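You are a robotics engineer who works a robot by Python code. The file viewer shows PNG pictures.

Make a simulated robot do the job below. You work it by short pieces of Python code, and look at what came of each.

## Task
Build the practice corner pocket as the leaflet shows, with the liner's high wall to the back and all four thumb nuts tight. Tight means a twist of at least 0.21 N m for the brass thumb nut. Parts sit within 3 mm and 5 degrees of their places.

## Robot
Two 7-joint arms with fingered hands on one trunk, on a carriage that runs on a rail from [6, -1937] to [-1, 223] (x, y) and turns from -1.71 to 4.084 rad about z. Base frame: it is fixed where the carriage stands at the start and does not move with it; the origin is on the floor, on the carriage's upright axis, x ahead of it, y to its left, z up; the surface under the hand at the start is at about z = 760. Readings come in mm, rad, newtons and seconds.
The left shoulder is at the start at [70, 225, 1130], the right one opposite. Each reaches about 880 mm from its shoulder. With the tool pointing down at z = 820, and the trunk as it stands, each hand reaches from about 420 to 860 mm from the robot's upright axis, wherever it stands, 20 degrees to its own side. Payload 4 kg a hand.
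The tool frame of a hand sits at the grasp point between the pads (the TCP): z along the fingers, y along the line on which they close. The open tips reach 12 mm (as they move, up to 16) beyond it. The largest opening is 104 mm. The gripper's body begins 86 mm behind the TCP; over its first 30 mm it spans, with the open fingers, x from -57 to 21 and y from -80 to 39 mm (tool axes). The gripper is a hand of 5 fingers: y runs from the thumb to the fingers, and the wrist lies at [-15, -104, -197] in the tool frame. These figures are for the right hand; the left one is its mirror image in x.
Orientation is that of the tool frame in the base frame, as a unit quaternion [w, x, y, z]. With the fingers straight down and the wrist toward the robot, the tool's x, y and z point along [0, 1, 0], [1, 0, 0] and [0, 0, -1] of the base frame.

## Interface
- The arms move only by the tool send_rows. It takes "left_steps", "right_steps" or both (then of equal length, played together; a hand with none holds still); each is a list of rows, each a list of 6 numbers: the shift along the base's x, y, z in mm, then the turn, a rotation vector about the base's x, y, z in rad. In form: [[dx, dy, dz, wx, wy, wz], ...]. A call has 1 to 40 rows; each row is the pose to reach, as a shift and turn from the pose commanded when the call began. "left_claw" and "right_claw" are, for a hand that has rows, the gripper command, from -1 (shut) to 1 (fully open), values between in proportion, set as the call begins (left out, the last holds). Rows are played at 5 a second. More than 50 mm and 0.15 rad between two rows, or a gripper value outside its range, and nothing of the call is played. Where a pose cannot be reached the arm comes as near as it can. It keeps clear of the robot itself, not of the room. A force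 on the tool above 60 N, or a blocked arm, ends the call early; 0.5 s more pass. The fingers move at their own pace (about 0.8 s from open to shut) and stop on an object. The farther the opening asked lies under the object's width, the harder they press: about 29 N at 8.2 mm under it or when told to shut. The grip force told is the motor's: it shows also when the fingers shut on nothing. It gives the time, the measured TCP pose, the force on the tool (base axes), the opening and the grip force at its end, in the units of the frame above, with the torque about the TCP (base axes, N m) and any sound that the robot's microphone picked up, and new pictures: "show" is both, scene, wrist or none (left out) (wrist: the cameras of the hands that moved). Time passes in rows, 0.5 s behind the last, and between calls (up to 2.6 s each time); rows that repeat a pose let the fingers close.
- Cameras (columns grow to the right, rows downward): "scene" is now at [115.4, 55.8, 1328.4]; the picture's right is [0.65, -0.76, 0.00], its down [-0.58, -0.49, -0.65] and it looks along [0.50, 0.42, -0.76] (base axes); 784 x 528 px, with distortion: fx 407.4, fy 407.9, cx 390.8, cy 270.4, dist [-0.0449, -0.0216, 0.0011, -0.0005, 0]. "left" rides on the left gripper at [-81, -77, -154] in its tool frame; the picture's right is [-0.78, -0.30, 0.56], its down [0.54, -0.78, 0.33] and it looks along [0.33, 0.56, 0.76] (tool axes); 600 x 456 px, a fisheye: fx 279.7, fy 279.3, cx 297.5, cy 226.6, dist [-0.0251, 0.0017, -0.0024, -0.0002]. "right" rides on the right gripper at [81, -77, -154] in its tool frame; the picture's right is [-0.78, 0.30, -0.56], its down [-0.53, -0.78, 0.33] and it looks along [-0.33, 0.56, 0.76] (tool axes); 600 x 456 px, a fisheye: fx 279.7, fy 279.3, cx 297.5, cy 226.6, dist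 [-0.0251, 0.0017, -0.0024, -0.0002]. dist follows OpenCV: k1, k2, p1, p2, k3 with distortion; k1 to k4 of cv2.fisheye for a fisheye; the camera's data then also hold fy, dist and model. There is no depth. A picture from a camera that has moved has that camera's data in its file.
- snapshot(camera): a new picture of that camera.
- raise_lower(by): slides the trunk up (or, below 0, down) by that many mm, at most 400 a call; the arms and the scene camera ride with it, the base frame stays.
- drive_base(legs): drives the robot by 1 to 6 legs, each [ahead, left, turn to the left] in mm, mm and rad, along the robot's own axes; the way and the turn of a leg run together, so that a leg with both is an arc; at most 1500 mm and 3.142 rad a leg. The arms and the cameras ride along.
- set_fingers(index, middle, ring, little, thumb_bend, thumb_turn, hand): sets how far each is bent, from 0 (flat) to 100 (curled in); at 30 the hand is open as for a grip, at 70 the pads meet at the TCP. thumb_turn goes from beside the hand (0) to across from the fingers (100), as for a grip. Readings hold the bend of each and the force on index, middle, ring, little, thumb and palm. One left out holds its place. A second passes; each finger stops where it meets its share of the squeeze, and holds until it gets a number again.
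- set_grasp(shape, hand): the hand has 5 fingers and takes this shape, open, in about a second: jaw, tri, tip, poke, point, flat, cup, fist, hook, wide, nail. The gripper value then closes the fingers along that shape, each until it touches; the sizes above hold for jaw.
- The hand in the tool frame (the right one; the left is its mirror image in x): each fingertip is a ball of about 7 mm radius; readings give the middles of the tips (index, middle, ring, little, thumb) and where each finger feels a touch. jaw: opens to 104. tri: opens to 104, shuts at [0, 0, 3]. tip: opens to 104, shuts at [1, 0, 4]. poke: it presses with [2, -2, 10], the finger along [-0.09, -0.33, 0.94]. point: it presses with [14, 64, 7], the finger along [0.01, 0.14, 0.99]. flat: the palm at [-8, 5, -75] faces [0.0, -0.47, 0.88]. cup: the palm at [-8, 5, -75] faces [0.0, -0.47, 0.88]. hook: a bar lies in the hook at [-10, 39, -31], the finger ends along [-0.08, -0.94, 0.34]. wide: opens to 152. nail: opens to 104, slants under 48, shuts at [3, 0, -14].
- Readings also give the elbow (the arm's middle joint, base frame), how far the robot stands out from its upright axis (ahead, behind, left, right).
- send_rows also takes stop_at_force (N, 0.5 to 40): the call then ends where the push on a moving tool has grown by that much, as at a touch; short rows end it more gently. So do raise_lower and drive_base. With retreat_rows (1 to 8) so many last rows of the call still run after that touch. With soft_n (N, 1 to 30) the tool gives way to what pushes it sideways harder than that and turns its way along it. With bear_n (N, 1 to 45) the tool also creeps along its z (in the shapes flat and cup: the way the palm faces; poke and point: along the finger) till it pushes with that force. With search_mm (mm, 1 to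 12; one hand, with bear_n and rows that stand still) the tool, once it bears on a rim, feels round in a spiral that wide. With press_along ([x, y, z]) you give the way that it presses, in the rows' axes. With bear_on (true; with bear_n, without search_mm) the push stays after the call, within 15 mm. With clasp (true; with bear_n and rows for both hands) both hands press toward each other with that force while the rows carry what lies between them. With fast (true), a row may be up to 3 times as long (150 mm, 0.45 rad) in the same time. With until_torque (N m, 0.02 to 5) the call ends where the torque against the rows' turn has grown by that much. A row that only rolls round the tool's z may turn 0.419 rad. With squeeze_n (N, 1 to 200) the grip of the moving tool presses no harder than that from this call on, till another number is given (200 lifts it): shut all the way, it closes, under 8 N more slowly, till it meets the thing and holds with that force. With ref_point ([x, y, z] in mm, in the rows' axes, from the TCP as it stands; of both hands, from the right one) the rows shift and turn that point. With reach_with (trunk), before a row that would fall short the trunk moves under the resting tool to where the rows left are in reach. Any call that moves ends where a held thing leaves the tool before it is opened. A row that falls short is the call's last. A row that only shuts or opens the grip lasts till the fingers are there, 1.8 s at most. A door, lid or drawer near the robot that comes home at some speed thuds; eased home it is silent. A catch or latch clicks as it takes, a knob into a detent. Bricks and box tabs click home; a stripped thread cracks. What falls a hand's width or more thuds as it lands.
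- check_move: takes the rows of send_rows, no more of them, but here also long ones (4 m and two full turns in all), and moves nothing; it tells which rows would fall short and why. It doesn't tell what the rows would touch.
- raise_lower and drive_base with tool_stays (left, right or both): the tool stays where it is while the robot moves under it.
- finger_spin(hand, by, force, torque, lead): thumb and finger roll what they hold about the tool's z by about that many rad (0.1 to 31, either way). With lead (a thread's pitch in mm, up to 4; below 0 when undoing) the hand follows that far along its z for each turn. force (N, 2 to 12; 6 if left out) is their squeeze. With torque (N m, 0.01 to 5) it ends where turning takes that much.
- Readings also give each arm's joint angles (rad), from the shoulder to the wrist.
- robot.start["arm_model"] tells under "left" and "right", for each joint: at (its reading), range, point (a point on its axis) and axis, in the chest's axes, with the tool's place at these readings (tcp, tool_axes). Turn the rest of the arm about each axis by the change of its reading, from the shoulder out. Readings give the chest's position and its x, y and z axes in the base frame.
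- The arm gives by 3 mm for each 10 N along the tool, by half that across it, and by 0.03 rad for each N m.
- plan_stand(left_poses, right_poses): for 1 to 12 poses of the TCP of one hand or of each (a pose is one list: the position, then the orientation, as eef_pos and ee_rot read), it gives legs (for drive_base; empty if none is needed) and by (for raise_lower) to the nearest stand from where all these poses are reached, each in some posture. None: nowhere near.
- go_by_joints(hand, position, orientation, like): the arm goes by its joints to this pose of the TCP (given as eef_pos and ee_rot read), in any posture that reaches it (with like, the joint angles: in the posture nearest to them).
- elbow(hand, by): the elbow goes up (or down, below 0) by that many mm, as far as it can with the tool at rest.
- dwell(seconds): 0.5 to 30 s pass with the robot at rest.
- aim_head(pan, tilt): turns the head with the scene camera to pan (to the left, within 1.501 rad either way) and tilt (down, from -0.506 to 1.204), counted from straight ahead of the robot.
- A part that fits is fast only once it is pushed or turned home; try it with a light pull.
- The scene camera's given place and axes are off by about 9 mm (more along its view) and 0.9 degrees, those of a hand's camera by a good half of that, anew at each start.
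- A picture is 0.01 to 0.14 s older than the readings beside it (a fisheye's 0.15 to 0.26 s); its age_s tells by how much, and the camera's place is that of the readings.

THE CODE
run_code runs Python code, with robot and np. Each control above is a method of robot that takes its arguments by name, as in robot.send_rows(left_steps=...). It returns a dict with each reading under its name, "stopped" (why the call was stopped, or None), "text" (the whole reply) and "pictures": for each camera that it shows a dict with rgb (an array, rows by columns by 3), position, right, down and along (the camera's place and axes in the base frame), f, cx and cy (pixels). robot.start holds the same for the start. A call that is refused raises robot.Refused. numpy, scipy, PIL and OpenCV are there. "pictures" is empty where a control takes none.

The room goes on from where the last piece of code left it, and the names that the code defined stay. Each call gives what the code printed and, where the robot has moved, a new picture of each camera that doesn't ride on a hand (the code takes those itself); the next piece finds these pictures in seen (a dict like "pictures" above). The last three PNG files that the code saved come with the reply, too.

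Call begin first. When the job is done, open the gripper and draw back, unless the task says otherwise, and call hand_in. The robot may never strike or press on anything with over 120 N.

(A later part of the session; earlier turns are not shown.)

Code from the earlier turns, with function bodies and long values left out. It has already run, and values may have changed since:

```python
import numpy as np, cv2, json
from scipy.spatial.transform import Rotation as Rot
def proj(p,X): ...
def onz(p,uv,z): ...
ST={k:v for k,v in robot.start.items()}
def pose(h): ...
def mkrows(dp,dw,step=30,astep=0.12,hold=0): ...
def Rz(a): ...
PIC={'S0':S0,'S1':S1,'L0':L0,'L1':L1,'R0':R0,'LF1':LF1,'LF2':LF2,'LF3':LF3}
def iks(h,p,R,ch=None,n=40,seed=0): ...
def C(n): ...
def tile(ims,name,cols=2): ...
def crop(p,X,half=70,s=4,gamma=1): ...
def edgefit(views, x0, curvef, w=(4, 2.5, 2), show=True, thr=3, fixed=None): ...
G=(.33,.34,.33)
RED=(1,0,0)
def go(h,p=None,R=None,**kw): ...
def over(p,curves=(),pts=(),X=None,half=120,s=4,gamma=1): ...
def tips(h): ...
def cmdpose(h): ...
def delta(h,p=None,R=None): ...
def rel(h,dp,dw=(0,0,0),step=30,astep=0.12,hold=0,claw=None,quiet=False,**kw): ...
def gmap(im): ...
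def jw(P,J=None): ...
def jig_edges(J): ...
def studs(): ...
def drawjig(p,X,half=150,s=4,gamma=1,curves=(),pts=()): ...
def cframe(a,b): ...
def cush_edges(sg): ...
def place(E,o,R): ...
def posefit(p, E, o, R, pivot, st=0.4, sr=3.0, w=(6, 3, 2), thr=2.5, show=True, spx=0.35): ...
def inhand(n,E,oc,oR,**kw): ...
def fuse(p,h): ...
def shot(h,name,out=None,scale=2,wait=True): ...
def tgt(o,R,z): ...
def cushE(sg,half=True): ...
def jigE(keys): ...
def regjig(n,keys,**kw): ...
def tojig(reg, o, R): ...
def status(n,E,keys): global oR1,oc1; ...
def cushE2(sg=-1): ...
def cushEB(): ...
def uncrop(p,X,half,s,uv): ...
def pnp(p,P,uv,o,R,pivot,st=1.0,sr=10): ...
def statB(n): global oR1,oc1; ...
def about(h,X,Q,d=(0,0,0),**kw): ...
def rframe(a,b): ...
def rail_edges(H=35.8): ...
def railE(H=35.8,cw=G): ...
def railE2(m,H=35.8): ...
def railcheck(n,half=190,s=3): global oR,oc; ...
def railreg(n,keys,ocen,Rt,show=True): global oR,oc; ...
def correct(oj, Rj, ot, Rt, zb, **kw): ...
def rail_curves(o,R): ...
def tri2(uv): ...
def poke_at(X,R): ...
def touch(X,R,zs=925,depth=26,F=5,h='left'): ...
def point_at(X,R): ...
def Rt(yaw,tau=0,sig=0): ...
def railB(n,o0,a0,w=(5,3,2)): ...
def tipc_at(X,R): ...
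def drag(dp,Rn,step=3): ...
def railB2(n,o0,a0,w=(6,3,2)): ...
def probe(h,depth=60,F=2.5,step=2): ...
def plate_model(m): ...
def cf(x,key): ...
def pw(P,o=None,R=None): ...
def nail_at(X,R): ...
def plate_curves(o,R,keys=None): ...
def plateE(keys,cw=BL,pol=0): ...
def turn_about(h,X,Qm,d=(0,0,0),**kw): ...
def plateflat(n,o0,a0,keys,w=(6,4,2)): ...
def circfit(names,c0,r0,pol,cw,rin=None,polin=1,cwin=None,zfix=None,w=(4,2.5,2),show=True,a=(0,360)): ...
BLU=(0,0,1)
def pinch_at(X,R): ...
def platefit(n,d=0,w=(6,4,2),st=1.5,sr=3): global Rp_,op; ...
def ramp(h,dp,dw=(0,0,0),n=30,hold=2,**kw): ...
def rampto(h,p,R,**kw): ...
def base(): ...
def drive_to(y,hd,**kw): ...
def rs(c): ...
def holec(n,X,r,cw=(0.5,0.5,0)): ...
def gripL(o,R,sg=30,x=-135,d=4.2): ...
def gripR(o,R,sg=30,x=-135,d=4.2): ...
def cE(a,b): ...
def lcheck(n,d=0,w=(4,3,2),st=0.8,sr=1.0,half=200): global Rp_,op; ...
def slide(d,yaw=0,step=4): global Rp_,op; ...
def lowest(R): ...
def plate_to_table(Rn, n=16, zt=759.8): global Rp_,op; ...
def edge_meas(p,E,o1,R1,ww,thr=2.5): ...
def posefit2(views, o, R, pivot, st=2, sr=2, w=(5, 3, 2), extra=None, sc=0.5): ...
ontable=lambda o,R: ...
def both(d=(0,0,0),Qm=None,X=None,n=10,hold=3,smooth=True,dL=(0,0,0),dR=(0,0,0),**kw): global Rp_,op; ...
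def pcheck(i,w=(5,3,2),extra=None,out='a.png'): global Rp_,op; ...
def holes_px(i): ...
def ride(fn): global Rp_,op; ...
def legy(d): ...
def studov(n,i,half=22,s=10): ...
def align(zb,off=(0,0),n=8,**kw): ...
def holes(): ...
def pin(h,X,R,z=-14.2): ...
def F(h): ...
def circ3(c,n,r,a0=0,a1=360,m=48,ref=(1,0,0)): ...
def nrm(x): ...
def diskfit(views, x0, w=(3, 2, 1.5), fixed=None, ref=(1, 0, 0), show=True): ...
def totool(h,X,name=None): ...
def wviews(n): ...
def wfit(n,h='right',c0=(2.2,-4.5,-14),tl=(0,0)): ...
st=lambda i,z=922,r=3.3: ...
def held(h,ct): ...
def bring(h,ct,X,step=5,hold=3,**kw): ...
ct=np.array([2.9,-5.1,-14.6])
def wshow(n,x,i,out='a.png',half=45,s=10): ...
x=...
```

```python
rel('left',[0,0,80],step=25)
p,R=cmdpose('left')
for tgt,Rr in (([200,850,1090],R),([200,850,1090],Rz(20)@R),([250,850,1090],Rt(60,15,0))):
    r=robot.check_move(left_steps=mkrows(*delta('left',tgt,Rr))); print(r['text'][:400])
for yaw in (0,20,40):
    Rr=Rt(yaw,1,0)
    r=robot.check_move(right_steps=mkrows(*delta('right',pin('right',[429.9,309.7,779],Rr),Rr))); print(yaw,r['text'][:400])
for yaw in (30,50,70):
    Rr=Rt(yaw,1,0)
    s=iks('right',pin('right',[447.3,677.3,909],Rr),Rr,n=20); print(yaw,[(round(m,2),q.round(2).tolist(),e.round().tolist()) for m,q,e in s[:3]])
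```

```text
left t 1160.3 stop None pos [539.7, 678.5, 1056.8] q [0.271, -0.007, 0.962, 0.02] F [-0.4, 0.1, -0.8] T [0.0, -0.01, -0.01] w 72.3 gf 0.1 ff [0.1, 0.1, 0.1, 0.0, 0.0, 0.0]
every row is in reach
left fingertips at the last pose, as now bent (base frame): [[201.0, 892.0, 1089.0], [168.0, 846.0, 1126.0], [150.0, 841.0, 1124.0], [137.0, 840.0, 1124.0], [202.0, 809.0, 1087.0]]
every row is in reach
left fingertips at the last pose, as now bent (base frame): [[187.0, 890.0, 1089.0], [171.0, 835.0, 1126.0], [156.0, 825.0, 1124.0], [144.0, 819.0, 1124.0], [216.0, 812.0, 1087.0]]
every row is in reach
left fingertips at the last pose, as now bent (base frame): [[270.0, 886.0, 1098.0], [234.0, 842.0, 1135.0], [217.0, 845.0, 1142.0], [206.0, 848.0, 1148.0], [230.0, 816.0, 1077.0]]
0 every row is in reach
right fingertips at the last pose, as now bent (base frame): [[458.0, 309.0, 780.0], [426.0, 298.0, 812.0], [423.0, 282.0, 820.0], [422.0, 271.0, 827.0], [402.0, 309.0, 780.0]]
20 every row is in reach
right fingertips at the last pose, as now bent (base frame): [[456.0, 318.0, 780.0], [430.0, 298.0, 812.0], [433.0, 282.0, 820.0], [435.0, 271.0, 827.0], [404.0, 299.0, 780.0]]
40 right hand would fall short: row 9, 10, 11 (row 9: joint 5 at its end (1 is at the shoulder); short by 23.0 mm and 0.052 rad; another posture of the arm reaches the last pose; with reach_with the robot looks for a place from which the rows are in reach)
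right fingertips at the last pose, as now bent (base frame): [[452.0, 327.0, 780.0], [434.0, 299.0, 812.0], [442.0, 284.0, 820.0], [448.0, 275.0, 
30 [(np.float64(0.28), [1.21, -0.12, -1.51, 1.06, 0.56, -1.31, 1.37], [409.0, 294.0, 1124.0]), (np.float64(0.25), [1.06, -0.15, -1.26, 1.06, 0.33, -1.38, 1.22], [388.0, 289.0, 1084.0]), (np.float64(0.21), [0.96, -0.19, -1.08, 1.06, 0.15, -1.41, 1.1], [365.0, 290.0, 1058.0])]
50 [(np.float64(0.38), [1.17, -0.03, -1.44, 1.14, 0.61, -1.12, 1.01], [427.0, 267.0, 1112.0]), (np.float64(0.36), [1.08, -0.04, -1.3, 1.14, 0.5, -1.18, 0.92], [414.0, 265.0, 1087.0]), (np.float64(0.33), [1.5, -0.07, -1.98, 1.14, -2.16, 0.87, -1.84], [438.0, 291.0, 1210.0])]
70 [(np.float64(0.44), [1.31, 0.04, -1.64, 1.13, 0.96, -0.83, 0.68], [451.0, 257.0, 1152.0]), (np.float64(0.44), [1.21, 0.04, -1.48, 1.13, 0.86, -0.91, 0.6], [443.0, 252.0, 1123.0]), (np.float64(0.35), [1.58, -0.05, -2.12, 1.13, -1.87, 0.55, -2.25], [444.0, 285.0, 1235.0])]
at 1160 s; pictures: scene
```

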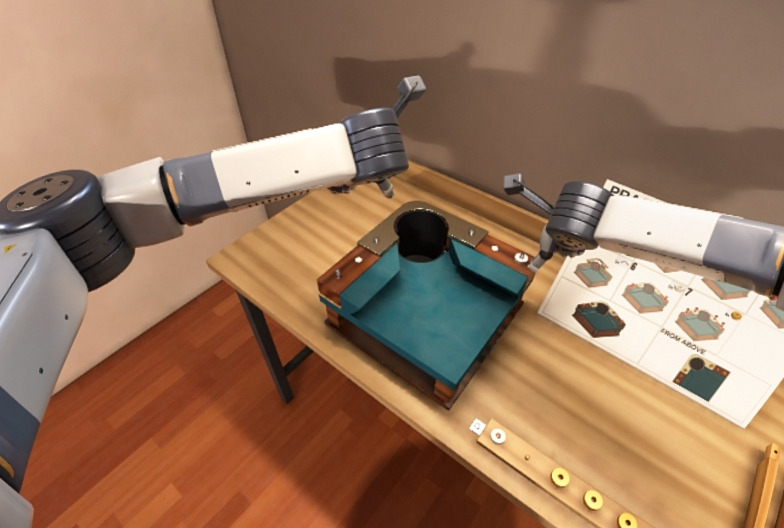

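```python
go('left',[220,850,1090],Rt(60,15,0),step=40)
go('right',[600,330,950],Rt(5,1,5),step=40)
Rw=Rt(20,1,0)
go('right',pin('right',[435,300,900],Rw),Rw,step=40)
go('right',pin('right',[432,305,800],Rw),Rw,step=30,hold=2,claw=-0.28)
shot('right','R167','b.png')
x=circfit(['R167'],[429.9,309.7,779.2],12,-1,BLU,zfix=True,w=(2.5,2,1.5))
print(tips('right')[[0,4]].round(1),ST['right_fingertips'])
```

```text
left t 1162.8 stop None pos [218.4, 850.8, 1091.7] q [0.037, 0.258, 0.957, 0.128] F [0.0, 0.0, 0.2] T [-0.01, 0.0, -0.02] w 72.3 gf 0.1 ff [0.0, 0.0, 0.0, 0.0, 0.0, 0.1]
  elbow [-189.1, 758.1, 1240.4] q [1.585, 1.41, -1.536, 2.162, 0.73, -1.309, 1.312] chest [0.7, 214.7, 1238.3]
right t 1163.8 stop None pos [601.0, 328.2, 948.4] q [-0.027, 0.675, 0.736, 0.04] F [0.5, 0.6, 0.1] T [0.02, 0.0, 0.03] w 41.2 gf 0.0 ff [0.0, 0.1, 0.1, 0.0, 0.0, 0.1]
  elbow [514.3, -18.7, 1237.6] q [1.588, 0.902, -1.901, 1.981, -2.393, 1.286, -1.304] chest [-1.1, 213.9, 1239.8]
right t 1165.3 stop None pos [437.0, 300.3, 886.0] q [0.004, 0.574, 0.818, 0.01] F [0.0, -0.6, -0.5] T [0.02, 0.01, -0.02] w 41.2 gf 0.1 ff [0.0, 0.0, 0.0, 0.1, 0.1, 0.0]
  elbow [514.4, 2.5, 1195.8] q [1.435, 0.824, -2.075, 2.367, -2.717, 1.496, -1.105] chest [-1.4, 215.8, 1240.9]
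right t 1166.7 stop None pos [435.3, 301.5, 786.3] q [0.003, 0.575, 0.818, 0.009] F [0.4, -0.1, -0.5] T [-0.01, 0.0, 0.01] w 38.4 gf 0.0 ff [0.0, 0.0, 0.0, 0.0, 0.0, 0.1]
  elbow [516.5, 76.1, 1183.6] q [1.419, 0.592, -2.396, 2.129, -2.868, 1.337, -0.798] chest [-0.5, 214.1, 1240.4]
fit [430.12 308.9  779.2   12.02   1.  ] rms 0.27 [(36, 0.03)]
[[459.6 314.2 800.1]
 [409.9 296.3 800.6]] [[2.2, 26.0, -14.1], [-9.1, -4.0, -46.5], [-24.9, -6.4, -55.1], [-36.1, -7.7, -61.3], [2.2, -26.8, -15.6]]
at 1167 s; pictures: scene, b.png
```

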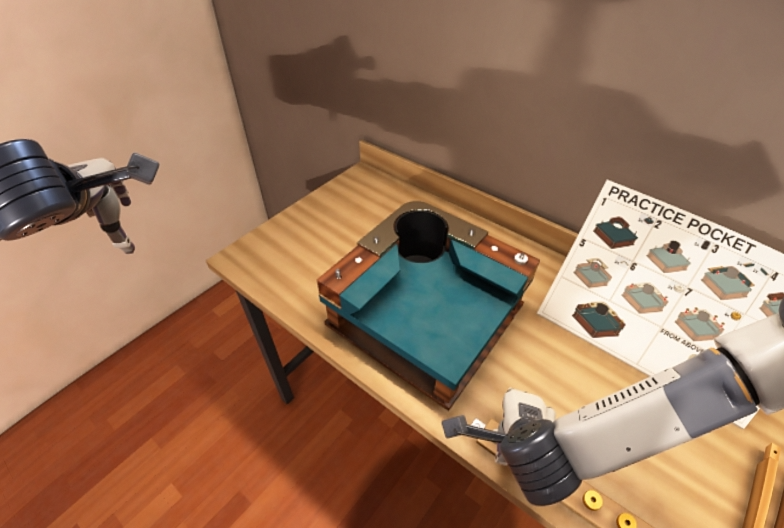

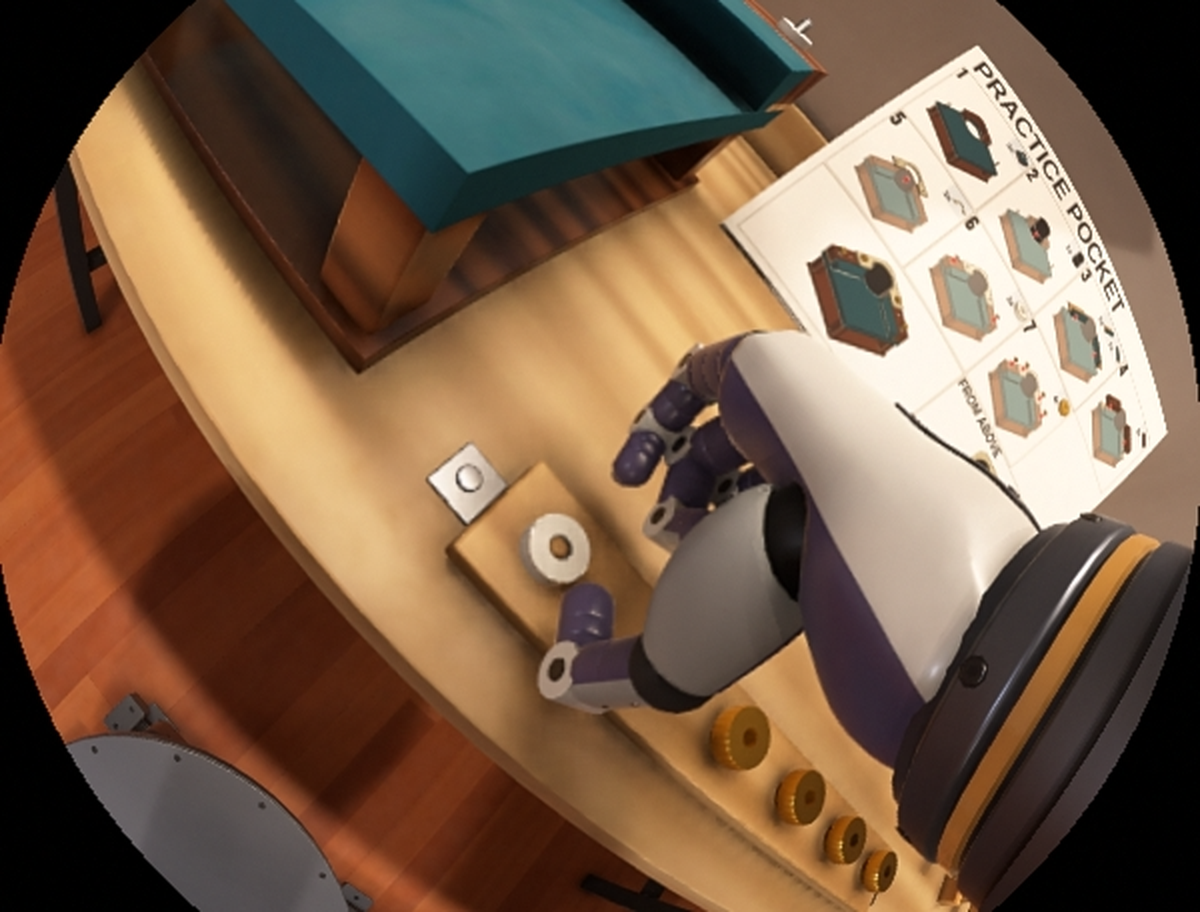

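```python
Rw=Rt(8,0.5,0)
W1=np.array([430.0,309.3,779.2])
go('right',pin('right',W1+[1.0,0,12],Rw),Rw,step=10,hold=3,claw=-0.36)
shot('right','R168')
x=circfit(['R168'],[429.9,309.7,779.2],12,-1,BLU,zfix=True,w=(2.5,2,1.5))
print(tips('right')[[0,4]].round(1),tips('right')[[0,4]].mean(0),ST['right_fingertips'])
tile([crop(C('R168'),W1,half=60,s=7)],'a.png',1)
```

```text
right t 1168.5 stop None pos [431.3, 308.9, 777.4] q [0.002, 0.655, 0.755, 0.004] F [0.3, 0.8, -0.3] T [-0.02, -0.01, 0.03] w 33.0 gf 0.0 ff [0.0, 0.0, 0.0, 0.1, 0.0, 0.0]
  elbow [510.4, 95.1, 1160.1] q [1.347, 0.539, -2.306, 2.073, -2.738, 1.456, -0.693] chest [-1.5, 215.5, 1241.2]
fit [429.7  309.5  779.2   11.93   1.  ] rms 0.25 [(32, 0.01)]
[[453.6 313.4 791.6]
 [406.3 307.1 792.4]] [429.907 310.235 791.994] [[1.4, 22.8, -14.0], [-9.1, -4.0, -46.5], [-24.9, -6.4, -55.1], [-37.2, -7.6, -62.5], [1.9, -24.9, -15.2]]
at 1169 s; pictures: scene, a.png
```

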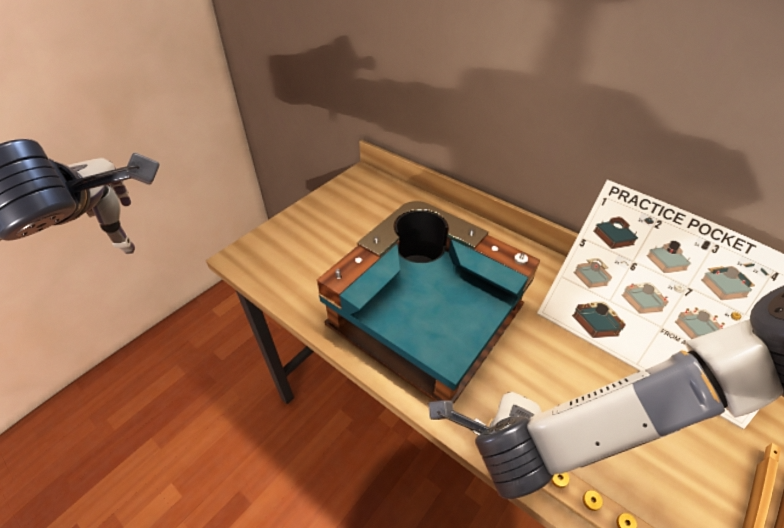

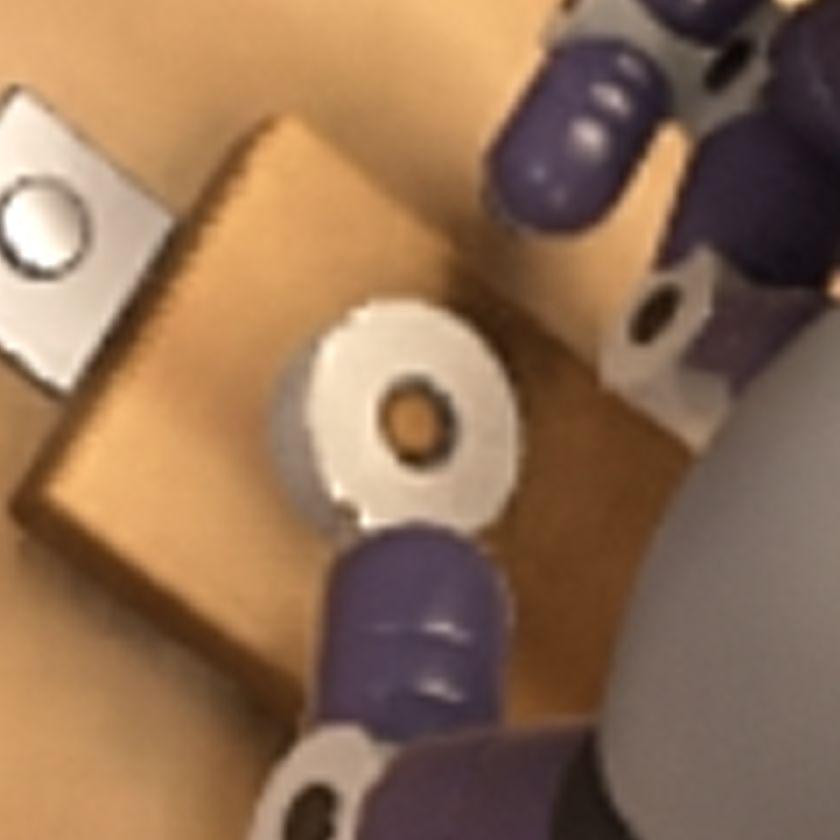

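```python
rel('right',[0.3,-1.6,-6],step=3,hold=1,quiet=True)
rel('right',[0,0,-6.2],step=1,hold=1,stop_at_force=2)
print(tips('right')[[0,4]].round(1),ST['right_touch'])
rel('right',[0,0,0],hold=7,claw=-1,squeeze_n=5)
print(ST['right_fingertips'],ST['right_touch'])
shot('right','R169'); x=wfit('R169',c0=(2.5,-2,-14.5))
tile([crop(C('R169'),W1,half=60,s=7)],'a.png',1)
```

```text
right t 1172.4 stop stopped in row 8 (right hand): the force on the tool changed by as much as was asked; the commanded pose now lies on the row's line, as far along as the tool got pos [430.9, 307.6, 764.7] q [0.002, 0.655, 0.755, 0.003] F [0.2, 0.2, 0.7] T [-0.01, -0.03, 0.01] w 34.2 gf 0.0 ff [0.1, 0.1, 0.0, 0.0, 0.2, 0.0]
  >> stopped in row 8 (right hand): the force on the tool changed by as much as was asked; the commanded pose now lies on the row's line, as far along as the tool got
[[454.  312.5 778.2]
 [405.9 305.9 779.7]] [[1.3, 6.7, -11.1], None, None, None, [1.8, -15.3, -13.0]]
right t 1174.2 stop None pos [430.7, 307.5, 764.9] q [0.002, 0.655, 0.755, 0.004] F [0.2, 0.9, 1.1] T [0.01, -0.01, -0.02] w 18.0 gf 5.3 ff [6.1, 0.0, 0.0, 0.0, 6.5, 0.0]
  >> right_touch: [[1.9, 11.4, -11.4], -, -, -, [2.8, -12.4, -13.3]]
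[[2.6, 15.8, -13.9], [-8.7, -4.0, -54.9], [-26.0, -6.9, -62.3], [-35.9, -6.6, -68.0], [3.0, -18.4, -15.0]] [[1.9, 11.4, -11.4], None, None, None, [2.8, -12.4, -13.3]]
fit [430.35 309.81 779.3    0.     0.01] rms 0.29 [(20, -0.1), (20, 0.05), (24, 0.18)]
R169 tool [  2.73  -0.94 -14.28] tilt [0.1 0.8]
at 1175 s; pictures: scene, a.png
```

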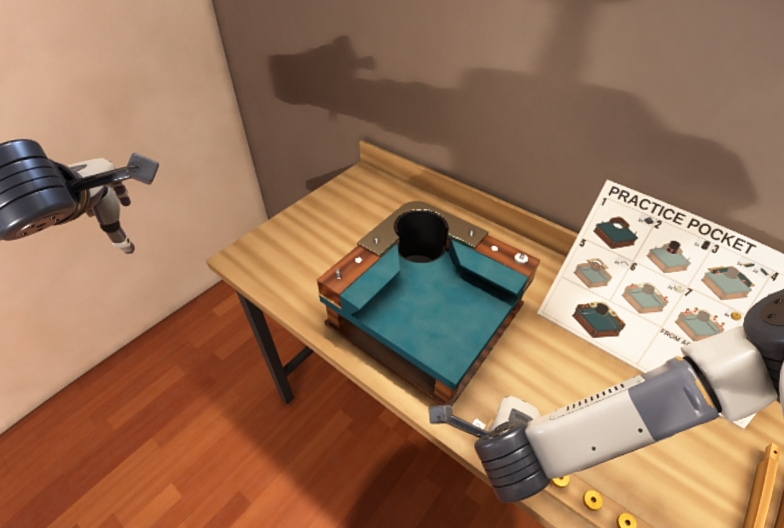

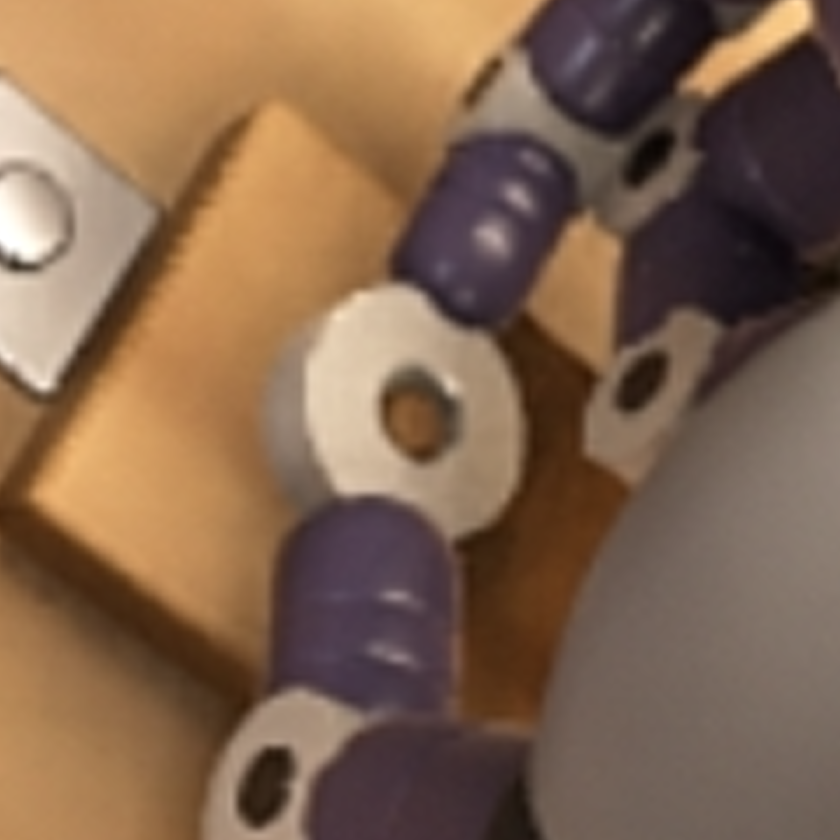

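```python
rel('right',[0,0,12],step=3,hold=1)
rel('right',[0,0,20],step=8,hold=1)
shot('right','R170'); x=wfit('R170',c0=(2.7,-1,-14.5))
tile([crop(C('R170'),x[:3],half=60,s=7)],'a.png',1)
```

```text
right t 1176.0 stop None pos [430.1, 306.2, 778.2] q [0.002, 0.655, 0.755, 0.004] F [0.0, -0.5, 0.2] T [-0.01, 0.01, 0.06] w 17.8 gf 5.4 ff [6.2, 0.0, 0.1, 0.1, 6.2, 0.0]
  >> right_touch: [[2.5, 10.9, -12.7], -, -, -, [3.7, -12.0, -14.1]]
right t 1176.9 stop None pos [431.1, 306.7, 797.1] q [0.002, 0.655, 0.755, 0.004] F [0.6, 0.3, 0.0] T [-0.01, 0.0, -0.01] w 17.8 gf 4.6 ff [6.1, 0.0, 0.0, 0.0, 6.1, 0.0]
  >> right_touch: [[1.6, 11.0, -13.2], -, -, -, [2.6, -11.8, -14.3]]
fit [431.84 309.62 807.61   0.05  -0.05] rms 0.49 [(20, -0.17), (18, 0.28), (24, -0.09)]
R170 tool [  2.02   0.45 -11.6 ] tilt [ 2.9 -2.6]
at 1177 s; pictures: scene, a.png
```

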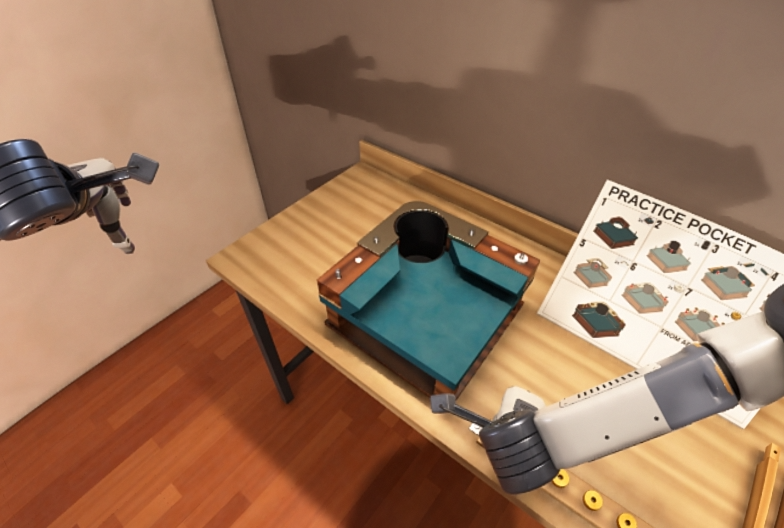

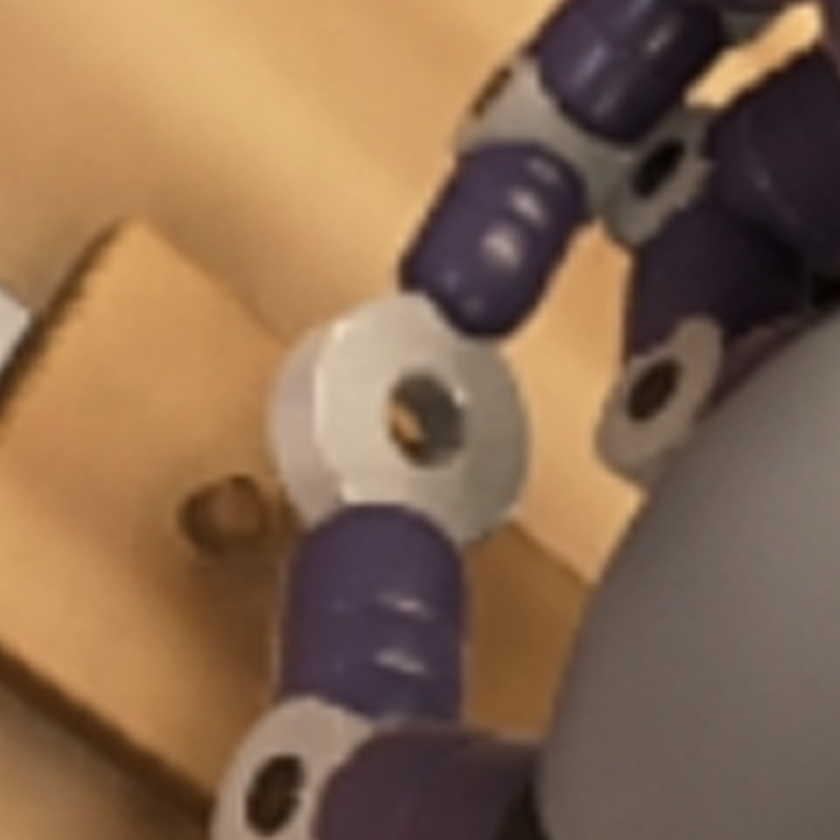

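```python
go('right',[440,320,950],None,step=25)
Rs=Rt(45,0.5,0)
go('right',[452,640,930],Rs,step=25,hold=2)
shot('right','R171'); x=wfit('R171',c0=(2.7,-1,-14.5))
cv=[circ3(x[:3],nrm(x),11.9)[0],circ3(x[:3],nrm(x),4.45)[0],circ3(x[:3]-8*nrm(x),nrm(x),11.9)[0]]
tile([over(C('R171'),cv+[st(0),st(0,901,4)],X=x[:3],half=100,s=4),over(C('R171'),[st(0),st(0,901,4)],X=[447,677,915],half=33,s=12)],'b.png')
```

```text
right t 1179.3 stop None pos [440.3, 318.8, 950.0] q [0.002, 0.655, 0.755, 0.004] F [0.2, -0.3, -0.2] T [0.02, -0.01, -0.02] w 17.8 gf 5.4 ff [6.0, 0.0, 0.0, 0.1, 6.0, 0.0]
  >> right_touch: [[2.2, 11.2, -11.2], -, -, -, [3.0, -12.3, -13.9]]
  elbow [521.3, 59.7, 1271.7] q [1.728, 0.663, -2.103, 2.37, -2.334, 1.583, -0.869] chest [-2.3, 214.2, 1238.6]
right t 1182.6 stop None pos [452.3, 638.9, 930.5] q [-0.001, 0.383, 0.924, 0.005] F [-0.5, 0.2, 0.3] T [0.03, 0.03, 0.02] w 17.7 gf 4.9 ff [5.9, 0.0, 0.1, 0.0, 6.0, 0.1]
  >> right_touch: [[2.1, 11.9, -12.1], -, -, -, [3.0, -12.4, -14.5]]
  elbow [461.9, 265.3, 1241.8] q [1.593, 0.035, -1.955, 1.351, -2.161, 0.99, -1.712] chest [-2.2, 213.7, 1238.6]
fit [448.72 640.51 945.73   0.08   0.14] rms 0.51 [(16, -0.03), (5, -0.03), (24, 0.16)]
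R171 tool [  3.93  -1.92 -16.  ] tilt [4.6 7.8]
at 1183 s; pictures: scene, b.png
```

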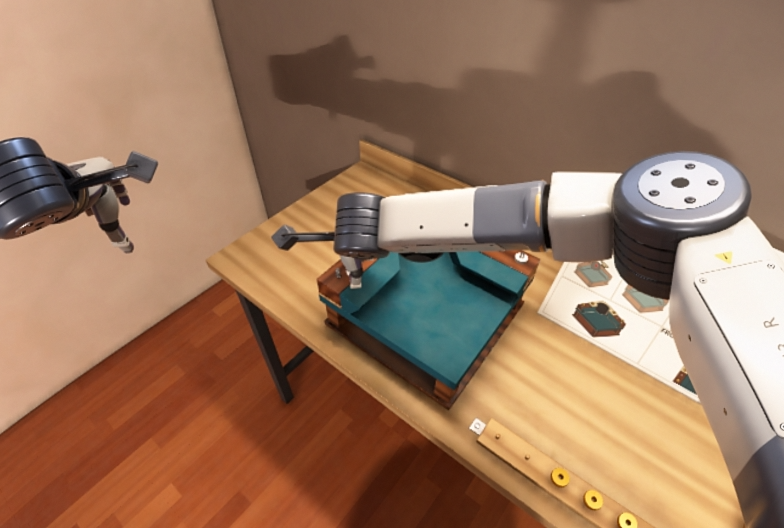

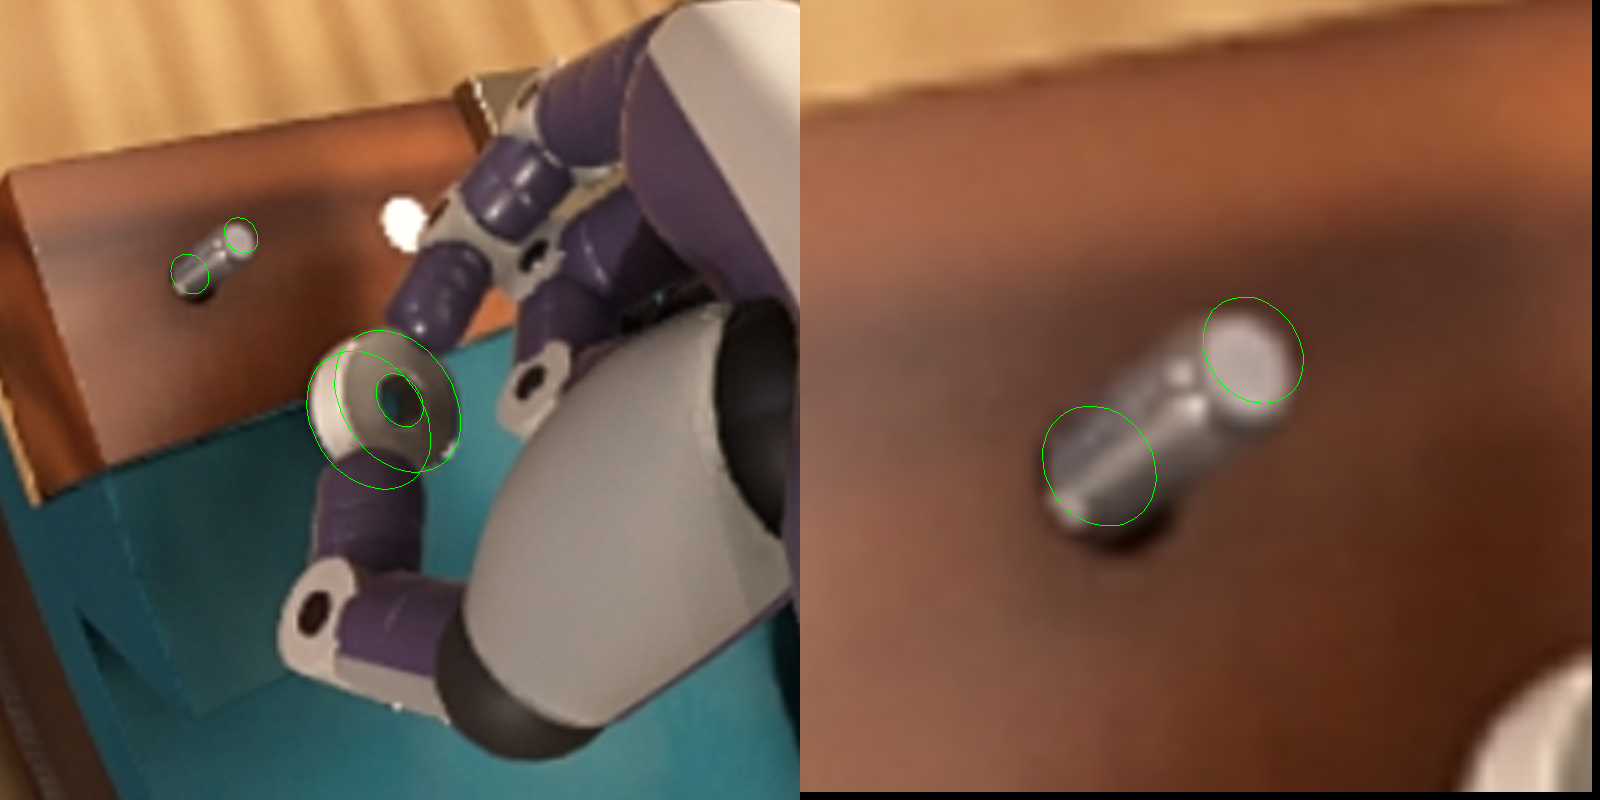

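```python
n='R171'; p,R=PIC[n]['tcp']
def wv2(n,poltop): return [(n,(0,11.9,45,135,20),poltop,G),(n,(0,11.9,225,315,20),-1,RED),(n,(-8,11.9,70,150,20),-1,RED),(n,(0,4.45,0,360,24),1,RED)]
# angle 90 = n x ref = tool +x side
x=diskfit(wv2(n,1),list(p+R@np.array([2.5,-0.8,-14.5]))+list((R@[-0.12,0,-1])[:2]),ref=R[:,1],w=(3,2,1.5))
print(totool('right',x[:3],n).round(2),np.degrees(nrm(x)@R).round(1))
cv=[circ3(x[:3],nrm(x),11.9)[0],circ3(x[:3],nrm(x),4.45)[0],circ3(x[:3]-8*nrm(x),nrm(x),11.9)[0]]
tile([crop(C(n),x[:3],half=33,s=12,gamma=0.7),over(C(n),cv,X=x[:3],half=33,s=12,gamma=0.7)],'b.png')
```

```text
fit [452.63 640.46 940.72   0.12  -0.04] rms 0.4 [(15, -0.07), (16, 0.11), (20, 0.0), (24, -0.04)]
[  1.1    0.77 -10.97] [ -6.    3.8 -56.8]
at 1183 s; pictures: b.png
```

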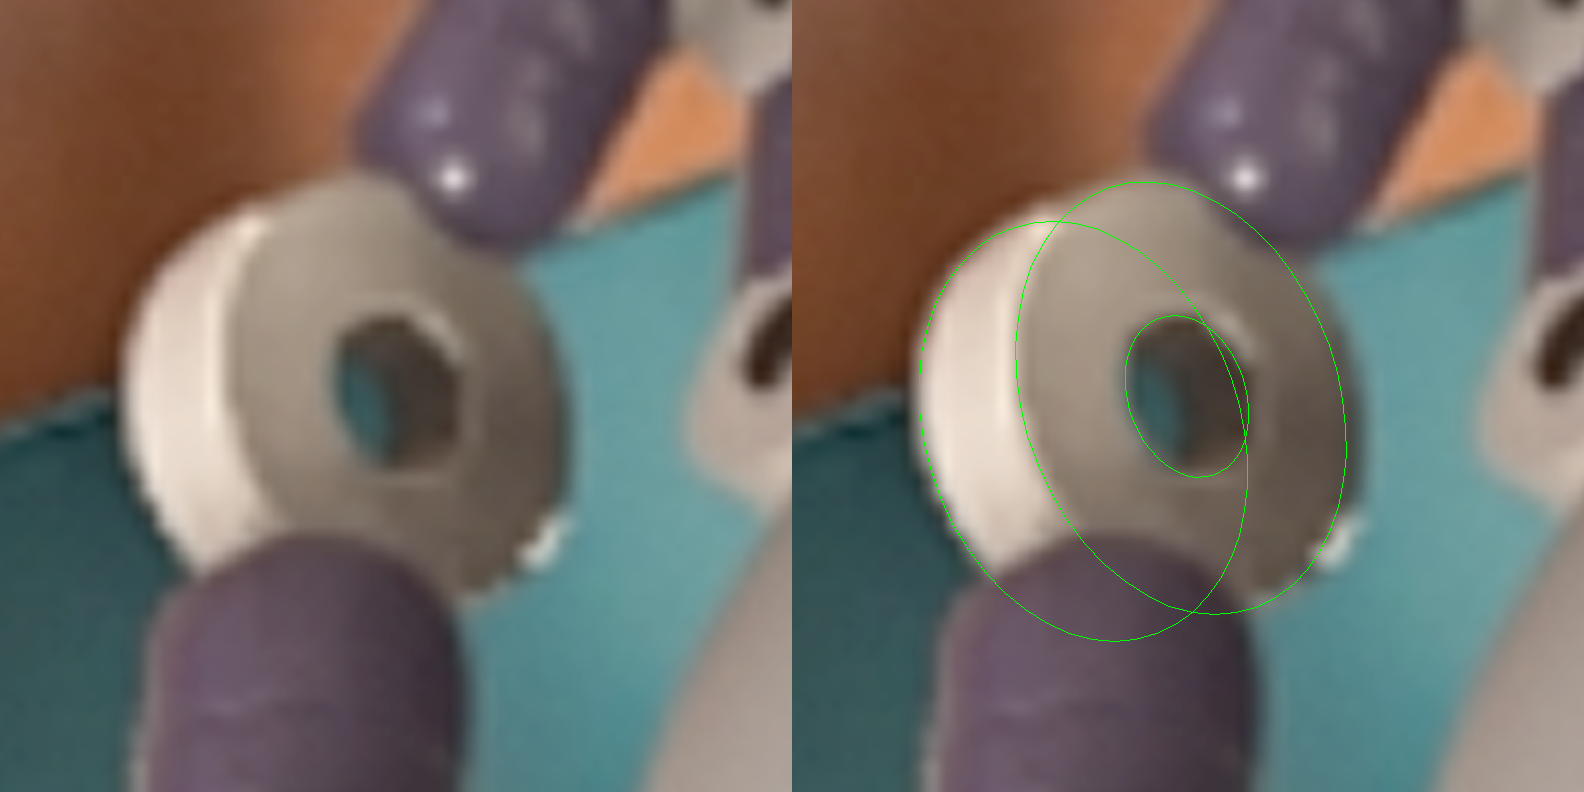

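```python
def diskfit2(views,h,c0,t0,ycon=None,w=(3,2,1.5),tw=(0,5),show=True):
    # fit in the tool frame of the first view: x=[cx,cy,cz,nx,ny]; normal=(nx,ny,-1)
    p,R=PIC[views[0][0]]['tcp']
    def cf(x,k):
        n=R@np.array([x[3],x[4],-1.]); n/=np.linalg.norm(n)
        return circ3(p+R@x[:3]+n*k[0],n,k[1],k[2],k[3],k[4],R[:,1])
    x=edgefit([(C(n),k,p_,cw) for n,k,p_,cw in views],np.r_[c0,t0].astype(float),cf,w=w,show=show,fixed=[0,ycon or 0,0,tw[0],tw[1]])
    n=R@np.array([x[3],x[4],-1.]); n/=np.linalg.norm(n)
    return x,p+R@x[:3],n
V=[(n,(-0.3,12.1,225,300,20),1,(0,0.5,0.5)),(n,(-7.7,12.1,70,150,20),-1,RED),(n,(0,11.7,45,135,20),1,G),(n,(0,4.4,0,360,24),1,RED)]
xt,cw_,nw=diskfit2(V,'right',[2.5,-0.6,-14.3],[-0.1,0],ycon=1.5,tw=(0,10))
print(xt.round(3),cw_,np.degrees(nw))
cv=[circ3(cw_,nw,12.1)[0],circ3(cw_,nw,4.4)[0],circ3(cw_-8*nw,nw,12.1)[0],circ3(cw_-8*nw,nw,4.4)[0]]
tile([over(C(n),cv,X=cw_,half=33,s=12,gamma=0.7)],'b.png',1)
print(onz(C(n),proj(C(n),[447.3,677.3,922])[0]+np.array([-0.4,1.0]),922),onz(C(n),proj(C(n),[447.3,677.3,922])[0]+np.array([-0.4,1.0]),921))
```

```text
fit [  1.47   0.49 -11.92  -0.06  -0.01] rms 0.42 [(20, -0.1), (20, -0.05), (15, 0.14), (24, 0.19)]
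[  1.468   0.489 -11.919  -0.058  -0.007] [452.168 640.511 941.664] [ 1.957 -3.18  57.174]
[[446.704 676.654 922.   ]] [[447.368 676.906 921.   ]]
at 1183 s; pictures: b.png
```

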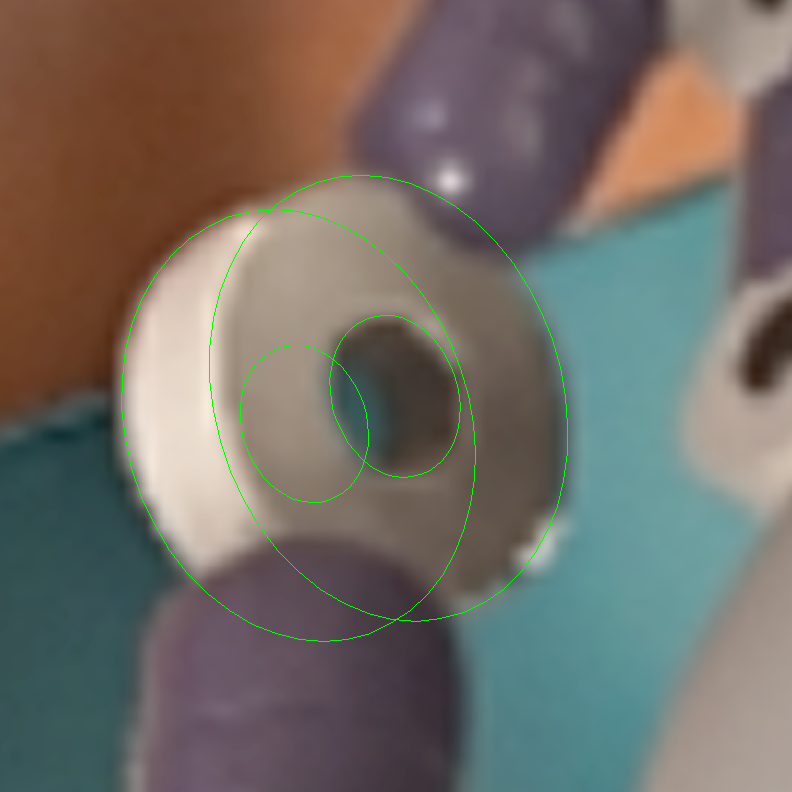

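```python
def level(R,nt):
    n=R@np.asarray(nt,float); n/=np.linalg.norm(n); ax=np.cross(n,[0,0,1.]); s=np.linalg.norm(ax)
    return Rot.from_rotvec(ax/max(s,1e-9)*np.arcsin(s)).as_matrix()@R
ct=np.array([2.8,-0.8,-14.3]); nt=np.array([-0.07,0,-1])
Rs=level(cmdpose('right')[1],nt)
go('right',np.array([447.2,676.9,945])-Rs@ct,Rs,step=10,hold=2)
bring('right',ct,[447.2,676.9,932.5],step=3,stop_at_force=2.5)
shot('right','R172'); n='R172'
p,R=PIC[n]['tcp']; print((p+R@ct).round(1),held('right',ct).round(1))
x=np.r_[p+R@ct,(R@nt)[:2]]; wshow(n,x,0)
```

```text
right t 1184.5 stop None pos [452.5, 675.9, 930.7] q [0.031, 0.382, 0.924, -0.014] F [0.4, -0.6, -0.1] T [-0.04, -0.03, 0.02] w 17.7 gf 4.9 ff [5.8, 0.1, 0.1, 0.1, 5.8, 0.0]
  >> right_touch: [[1.9, 10.7, -11.8], -, -, -, [3.0, -12.8, -13.9]]
  elbow [429.8, 299.3, 1221.8] q [1.532, -0.098, -1.892, 1.129, -2.136, 1.056, -1.866] chest [-0.7, 215.1, 1241.0]
right t 1186.3 stop None pos [451.0, 675.4, 918.7] q [0.032, 0.382, 0.923, -0.013] F [-0.3, 0.9, 0.5] T [0.01, 0.01, -0.01] w 17.7 gf 5.2 ff [5.9, 0.1, 0.0, 0.0, 5.8, 0.0]
  >> right_touch: [[2.0, 11.0, -12.2], -, -, -, [2.8, -11.1, -13.5]]
[448.1 677.8 933.2] [447.9 677.5 932.9]
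at 1187 s; pictures: scene, a.png
```

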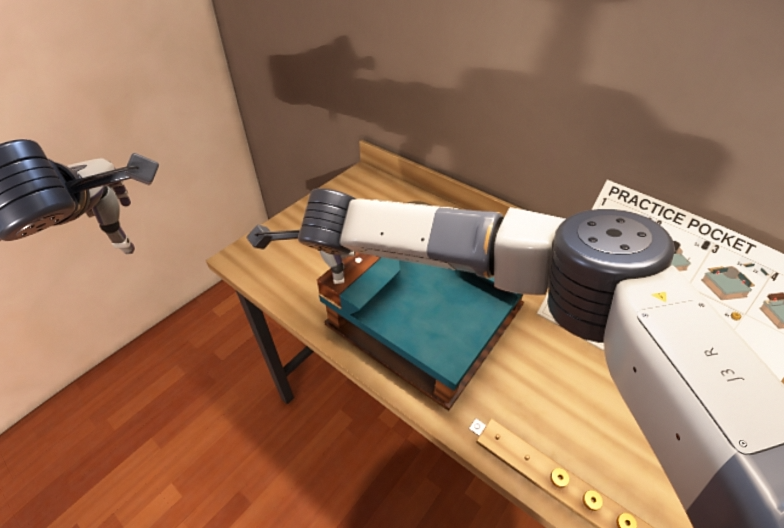

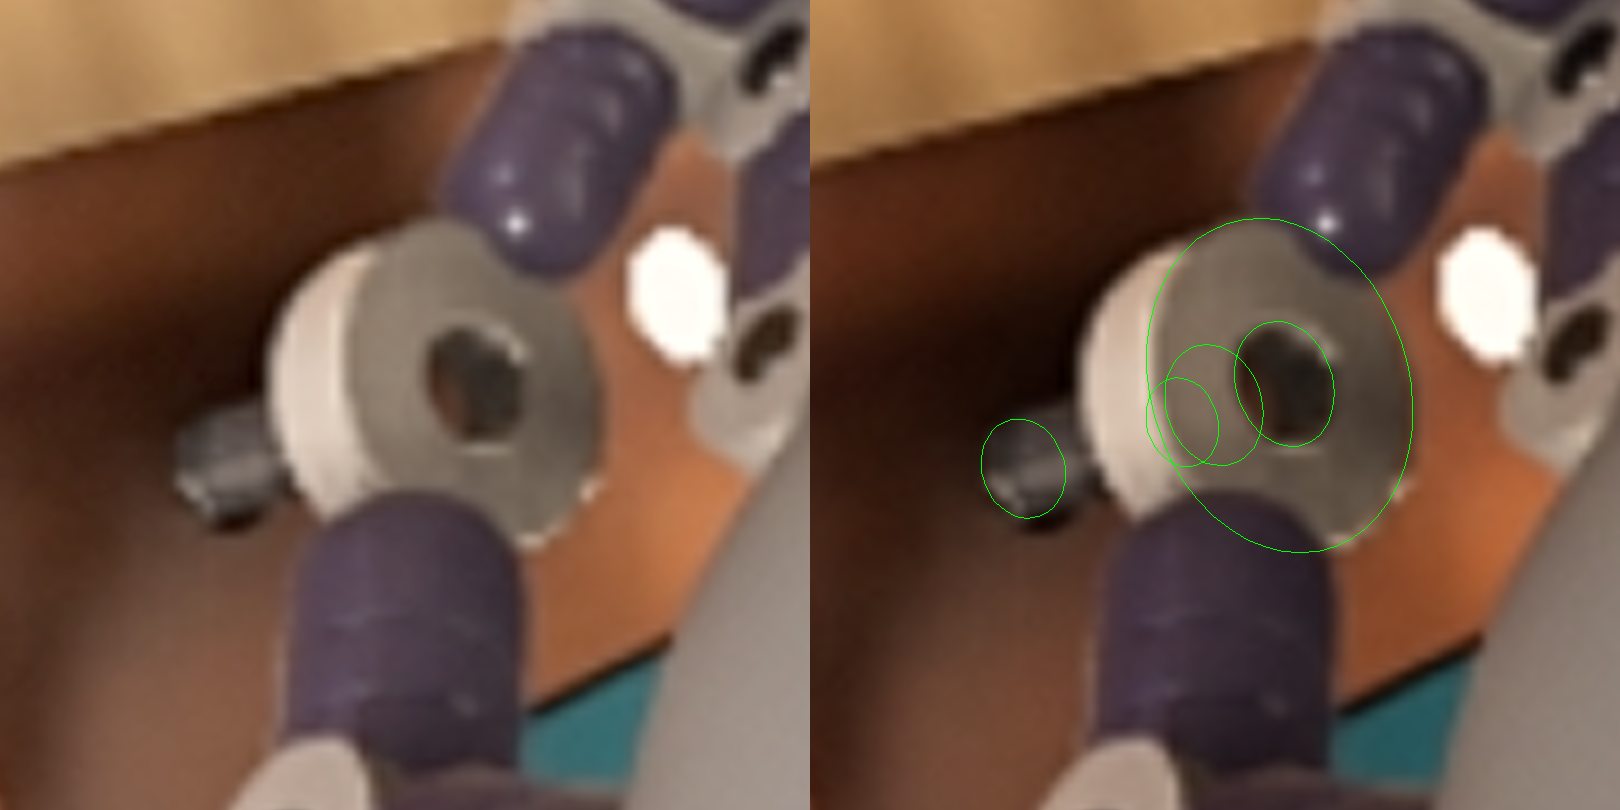

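```python
rel('right',[-0.6,-0.6,-1],hold=1,quiet=True)
r=rel('right',[0,0,-10],step=1,hold=2,stop_at_force=2)
print(held('right',ct).round(1),F('right'))
shot('right','R173'); n='R173'; p,R=PIC[n]['tcp']; x=np.r_[p+R@ct,(R@nt)[:2]]; wshow(n,x,0)
```

```text
right t 1190.0 stop None pos [449.3, 674.1, 908.0] q [0.03, 0.381, 0.924, -0.013] F [-0.5, -0.4, -0.5] T [0.0, 0.01, -0.01] w 17.8 gf 5.0 ff [5.1, 0.0, 0.1, 0.0, 5.1, 0.1]
  >> right_touch: [[2.3, 11.6, -13.2], -, -, -, [4.9, -12.3, -13.9]]
[446.1 676.2 922.1] [-0.27  0.38 -0.09]
at 1191 s; pictures: scene, a.png
```

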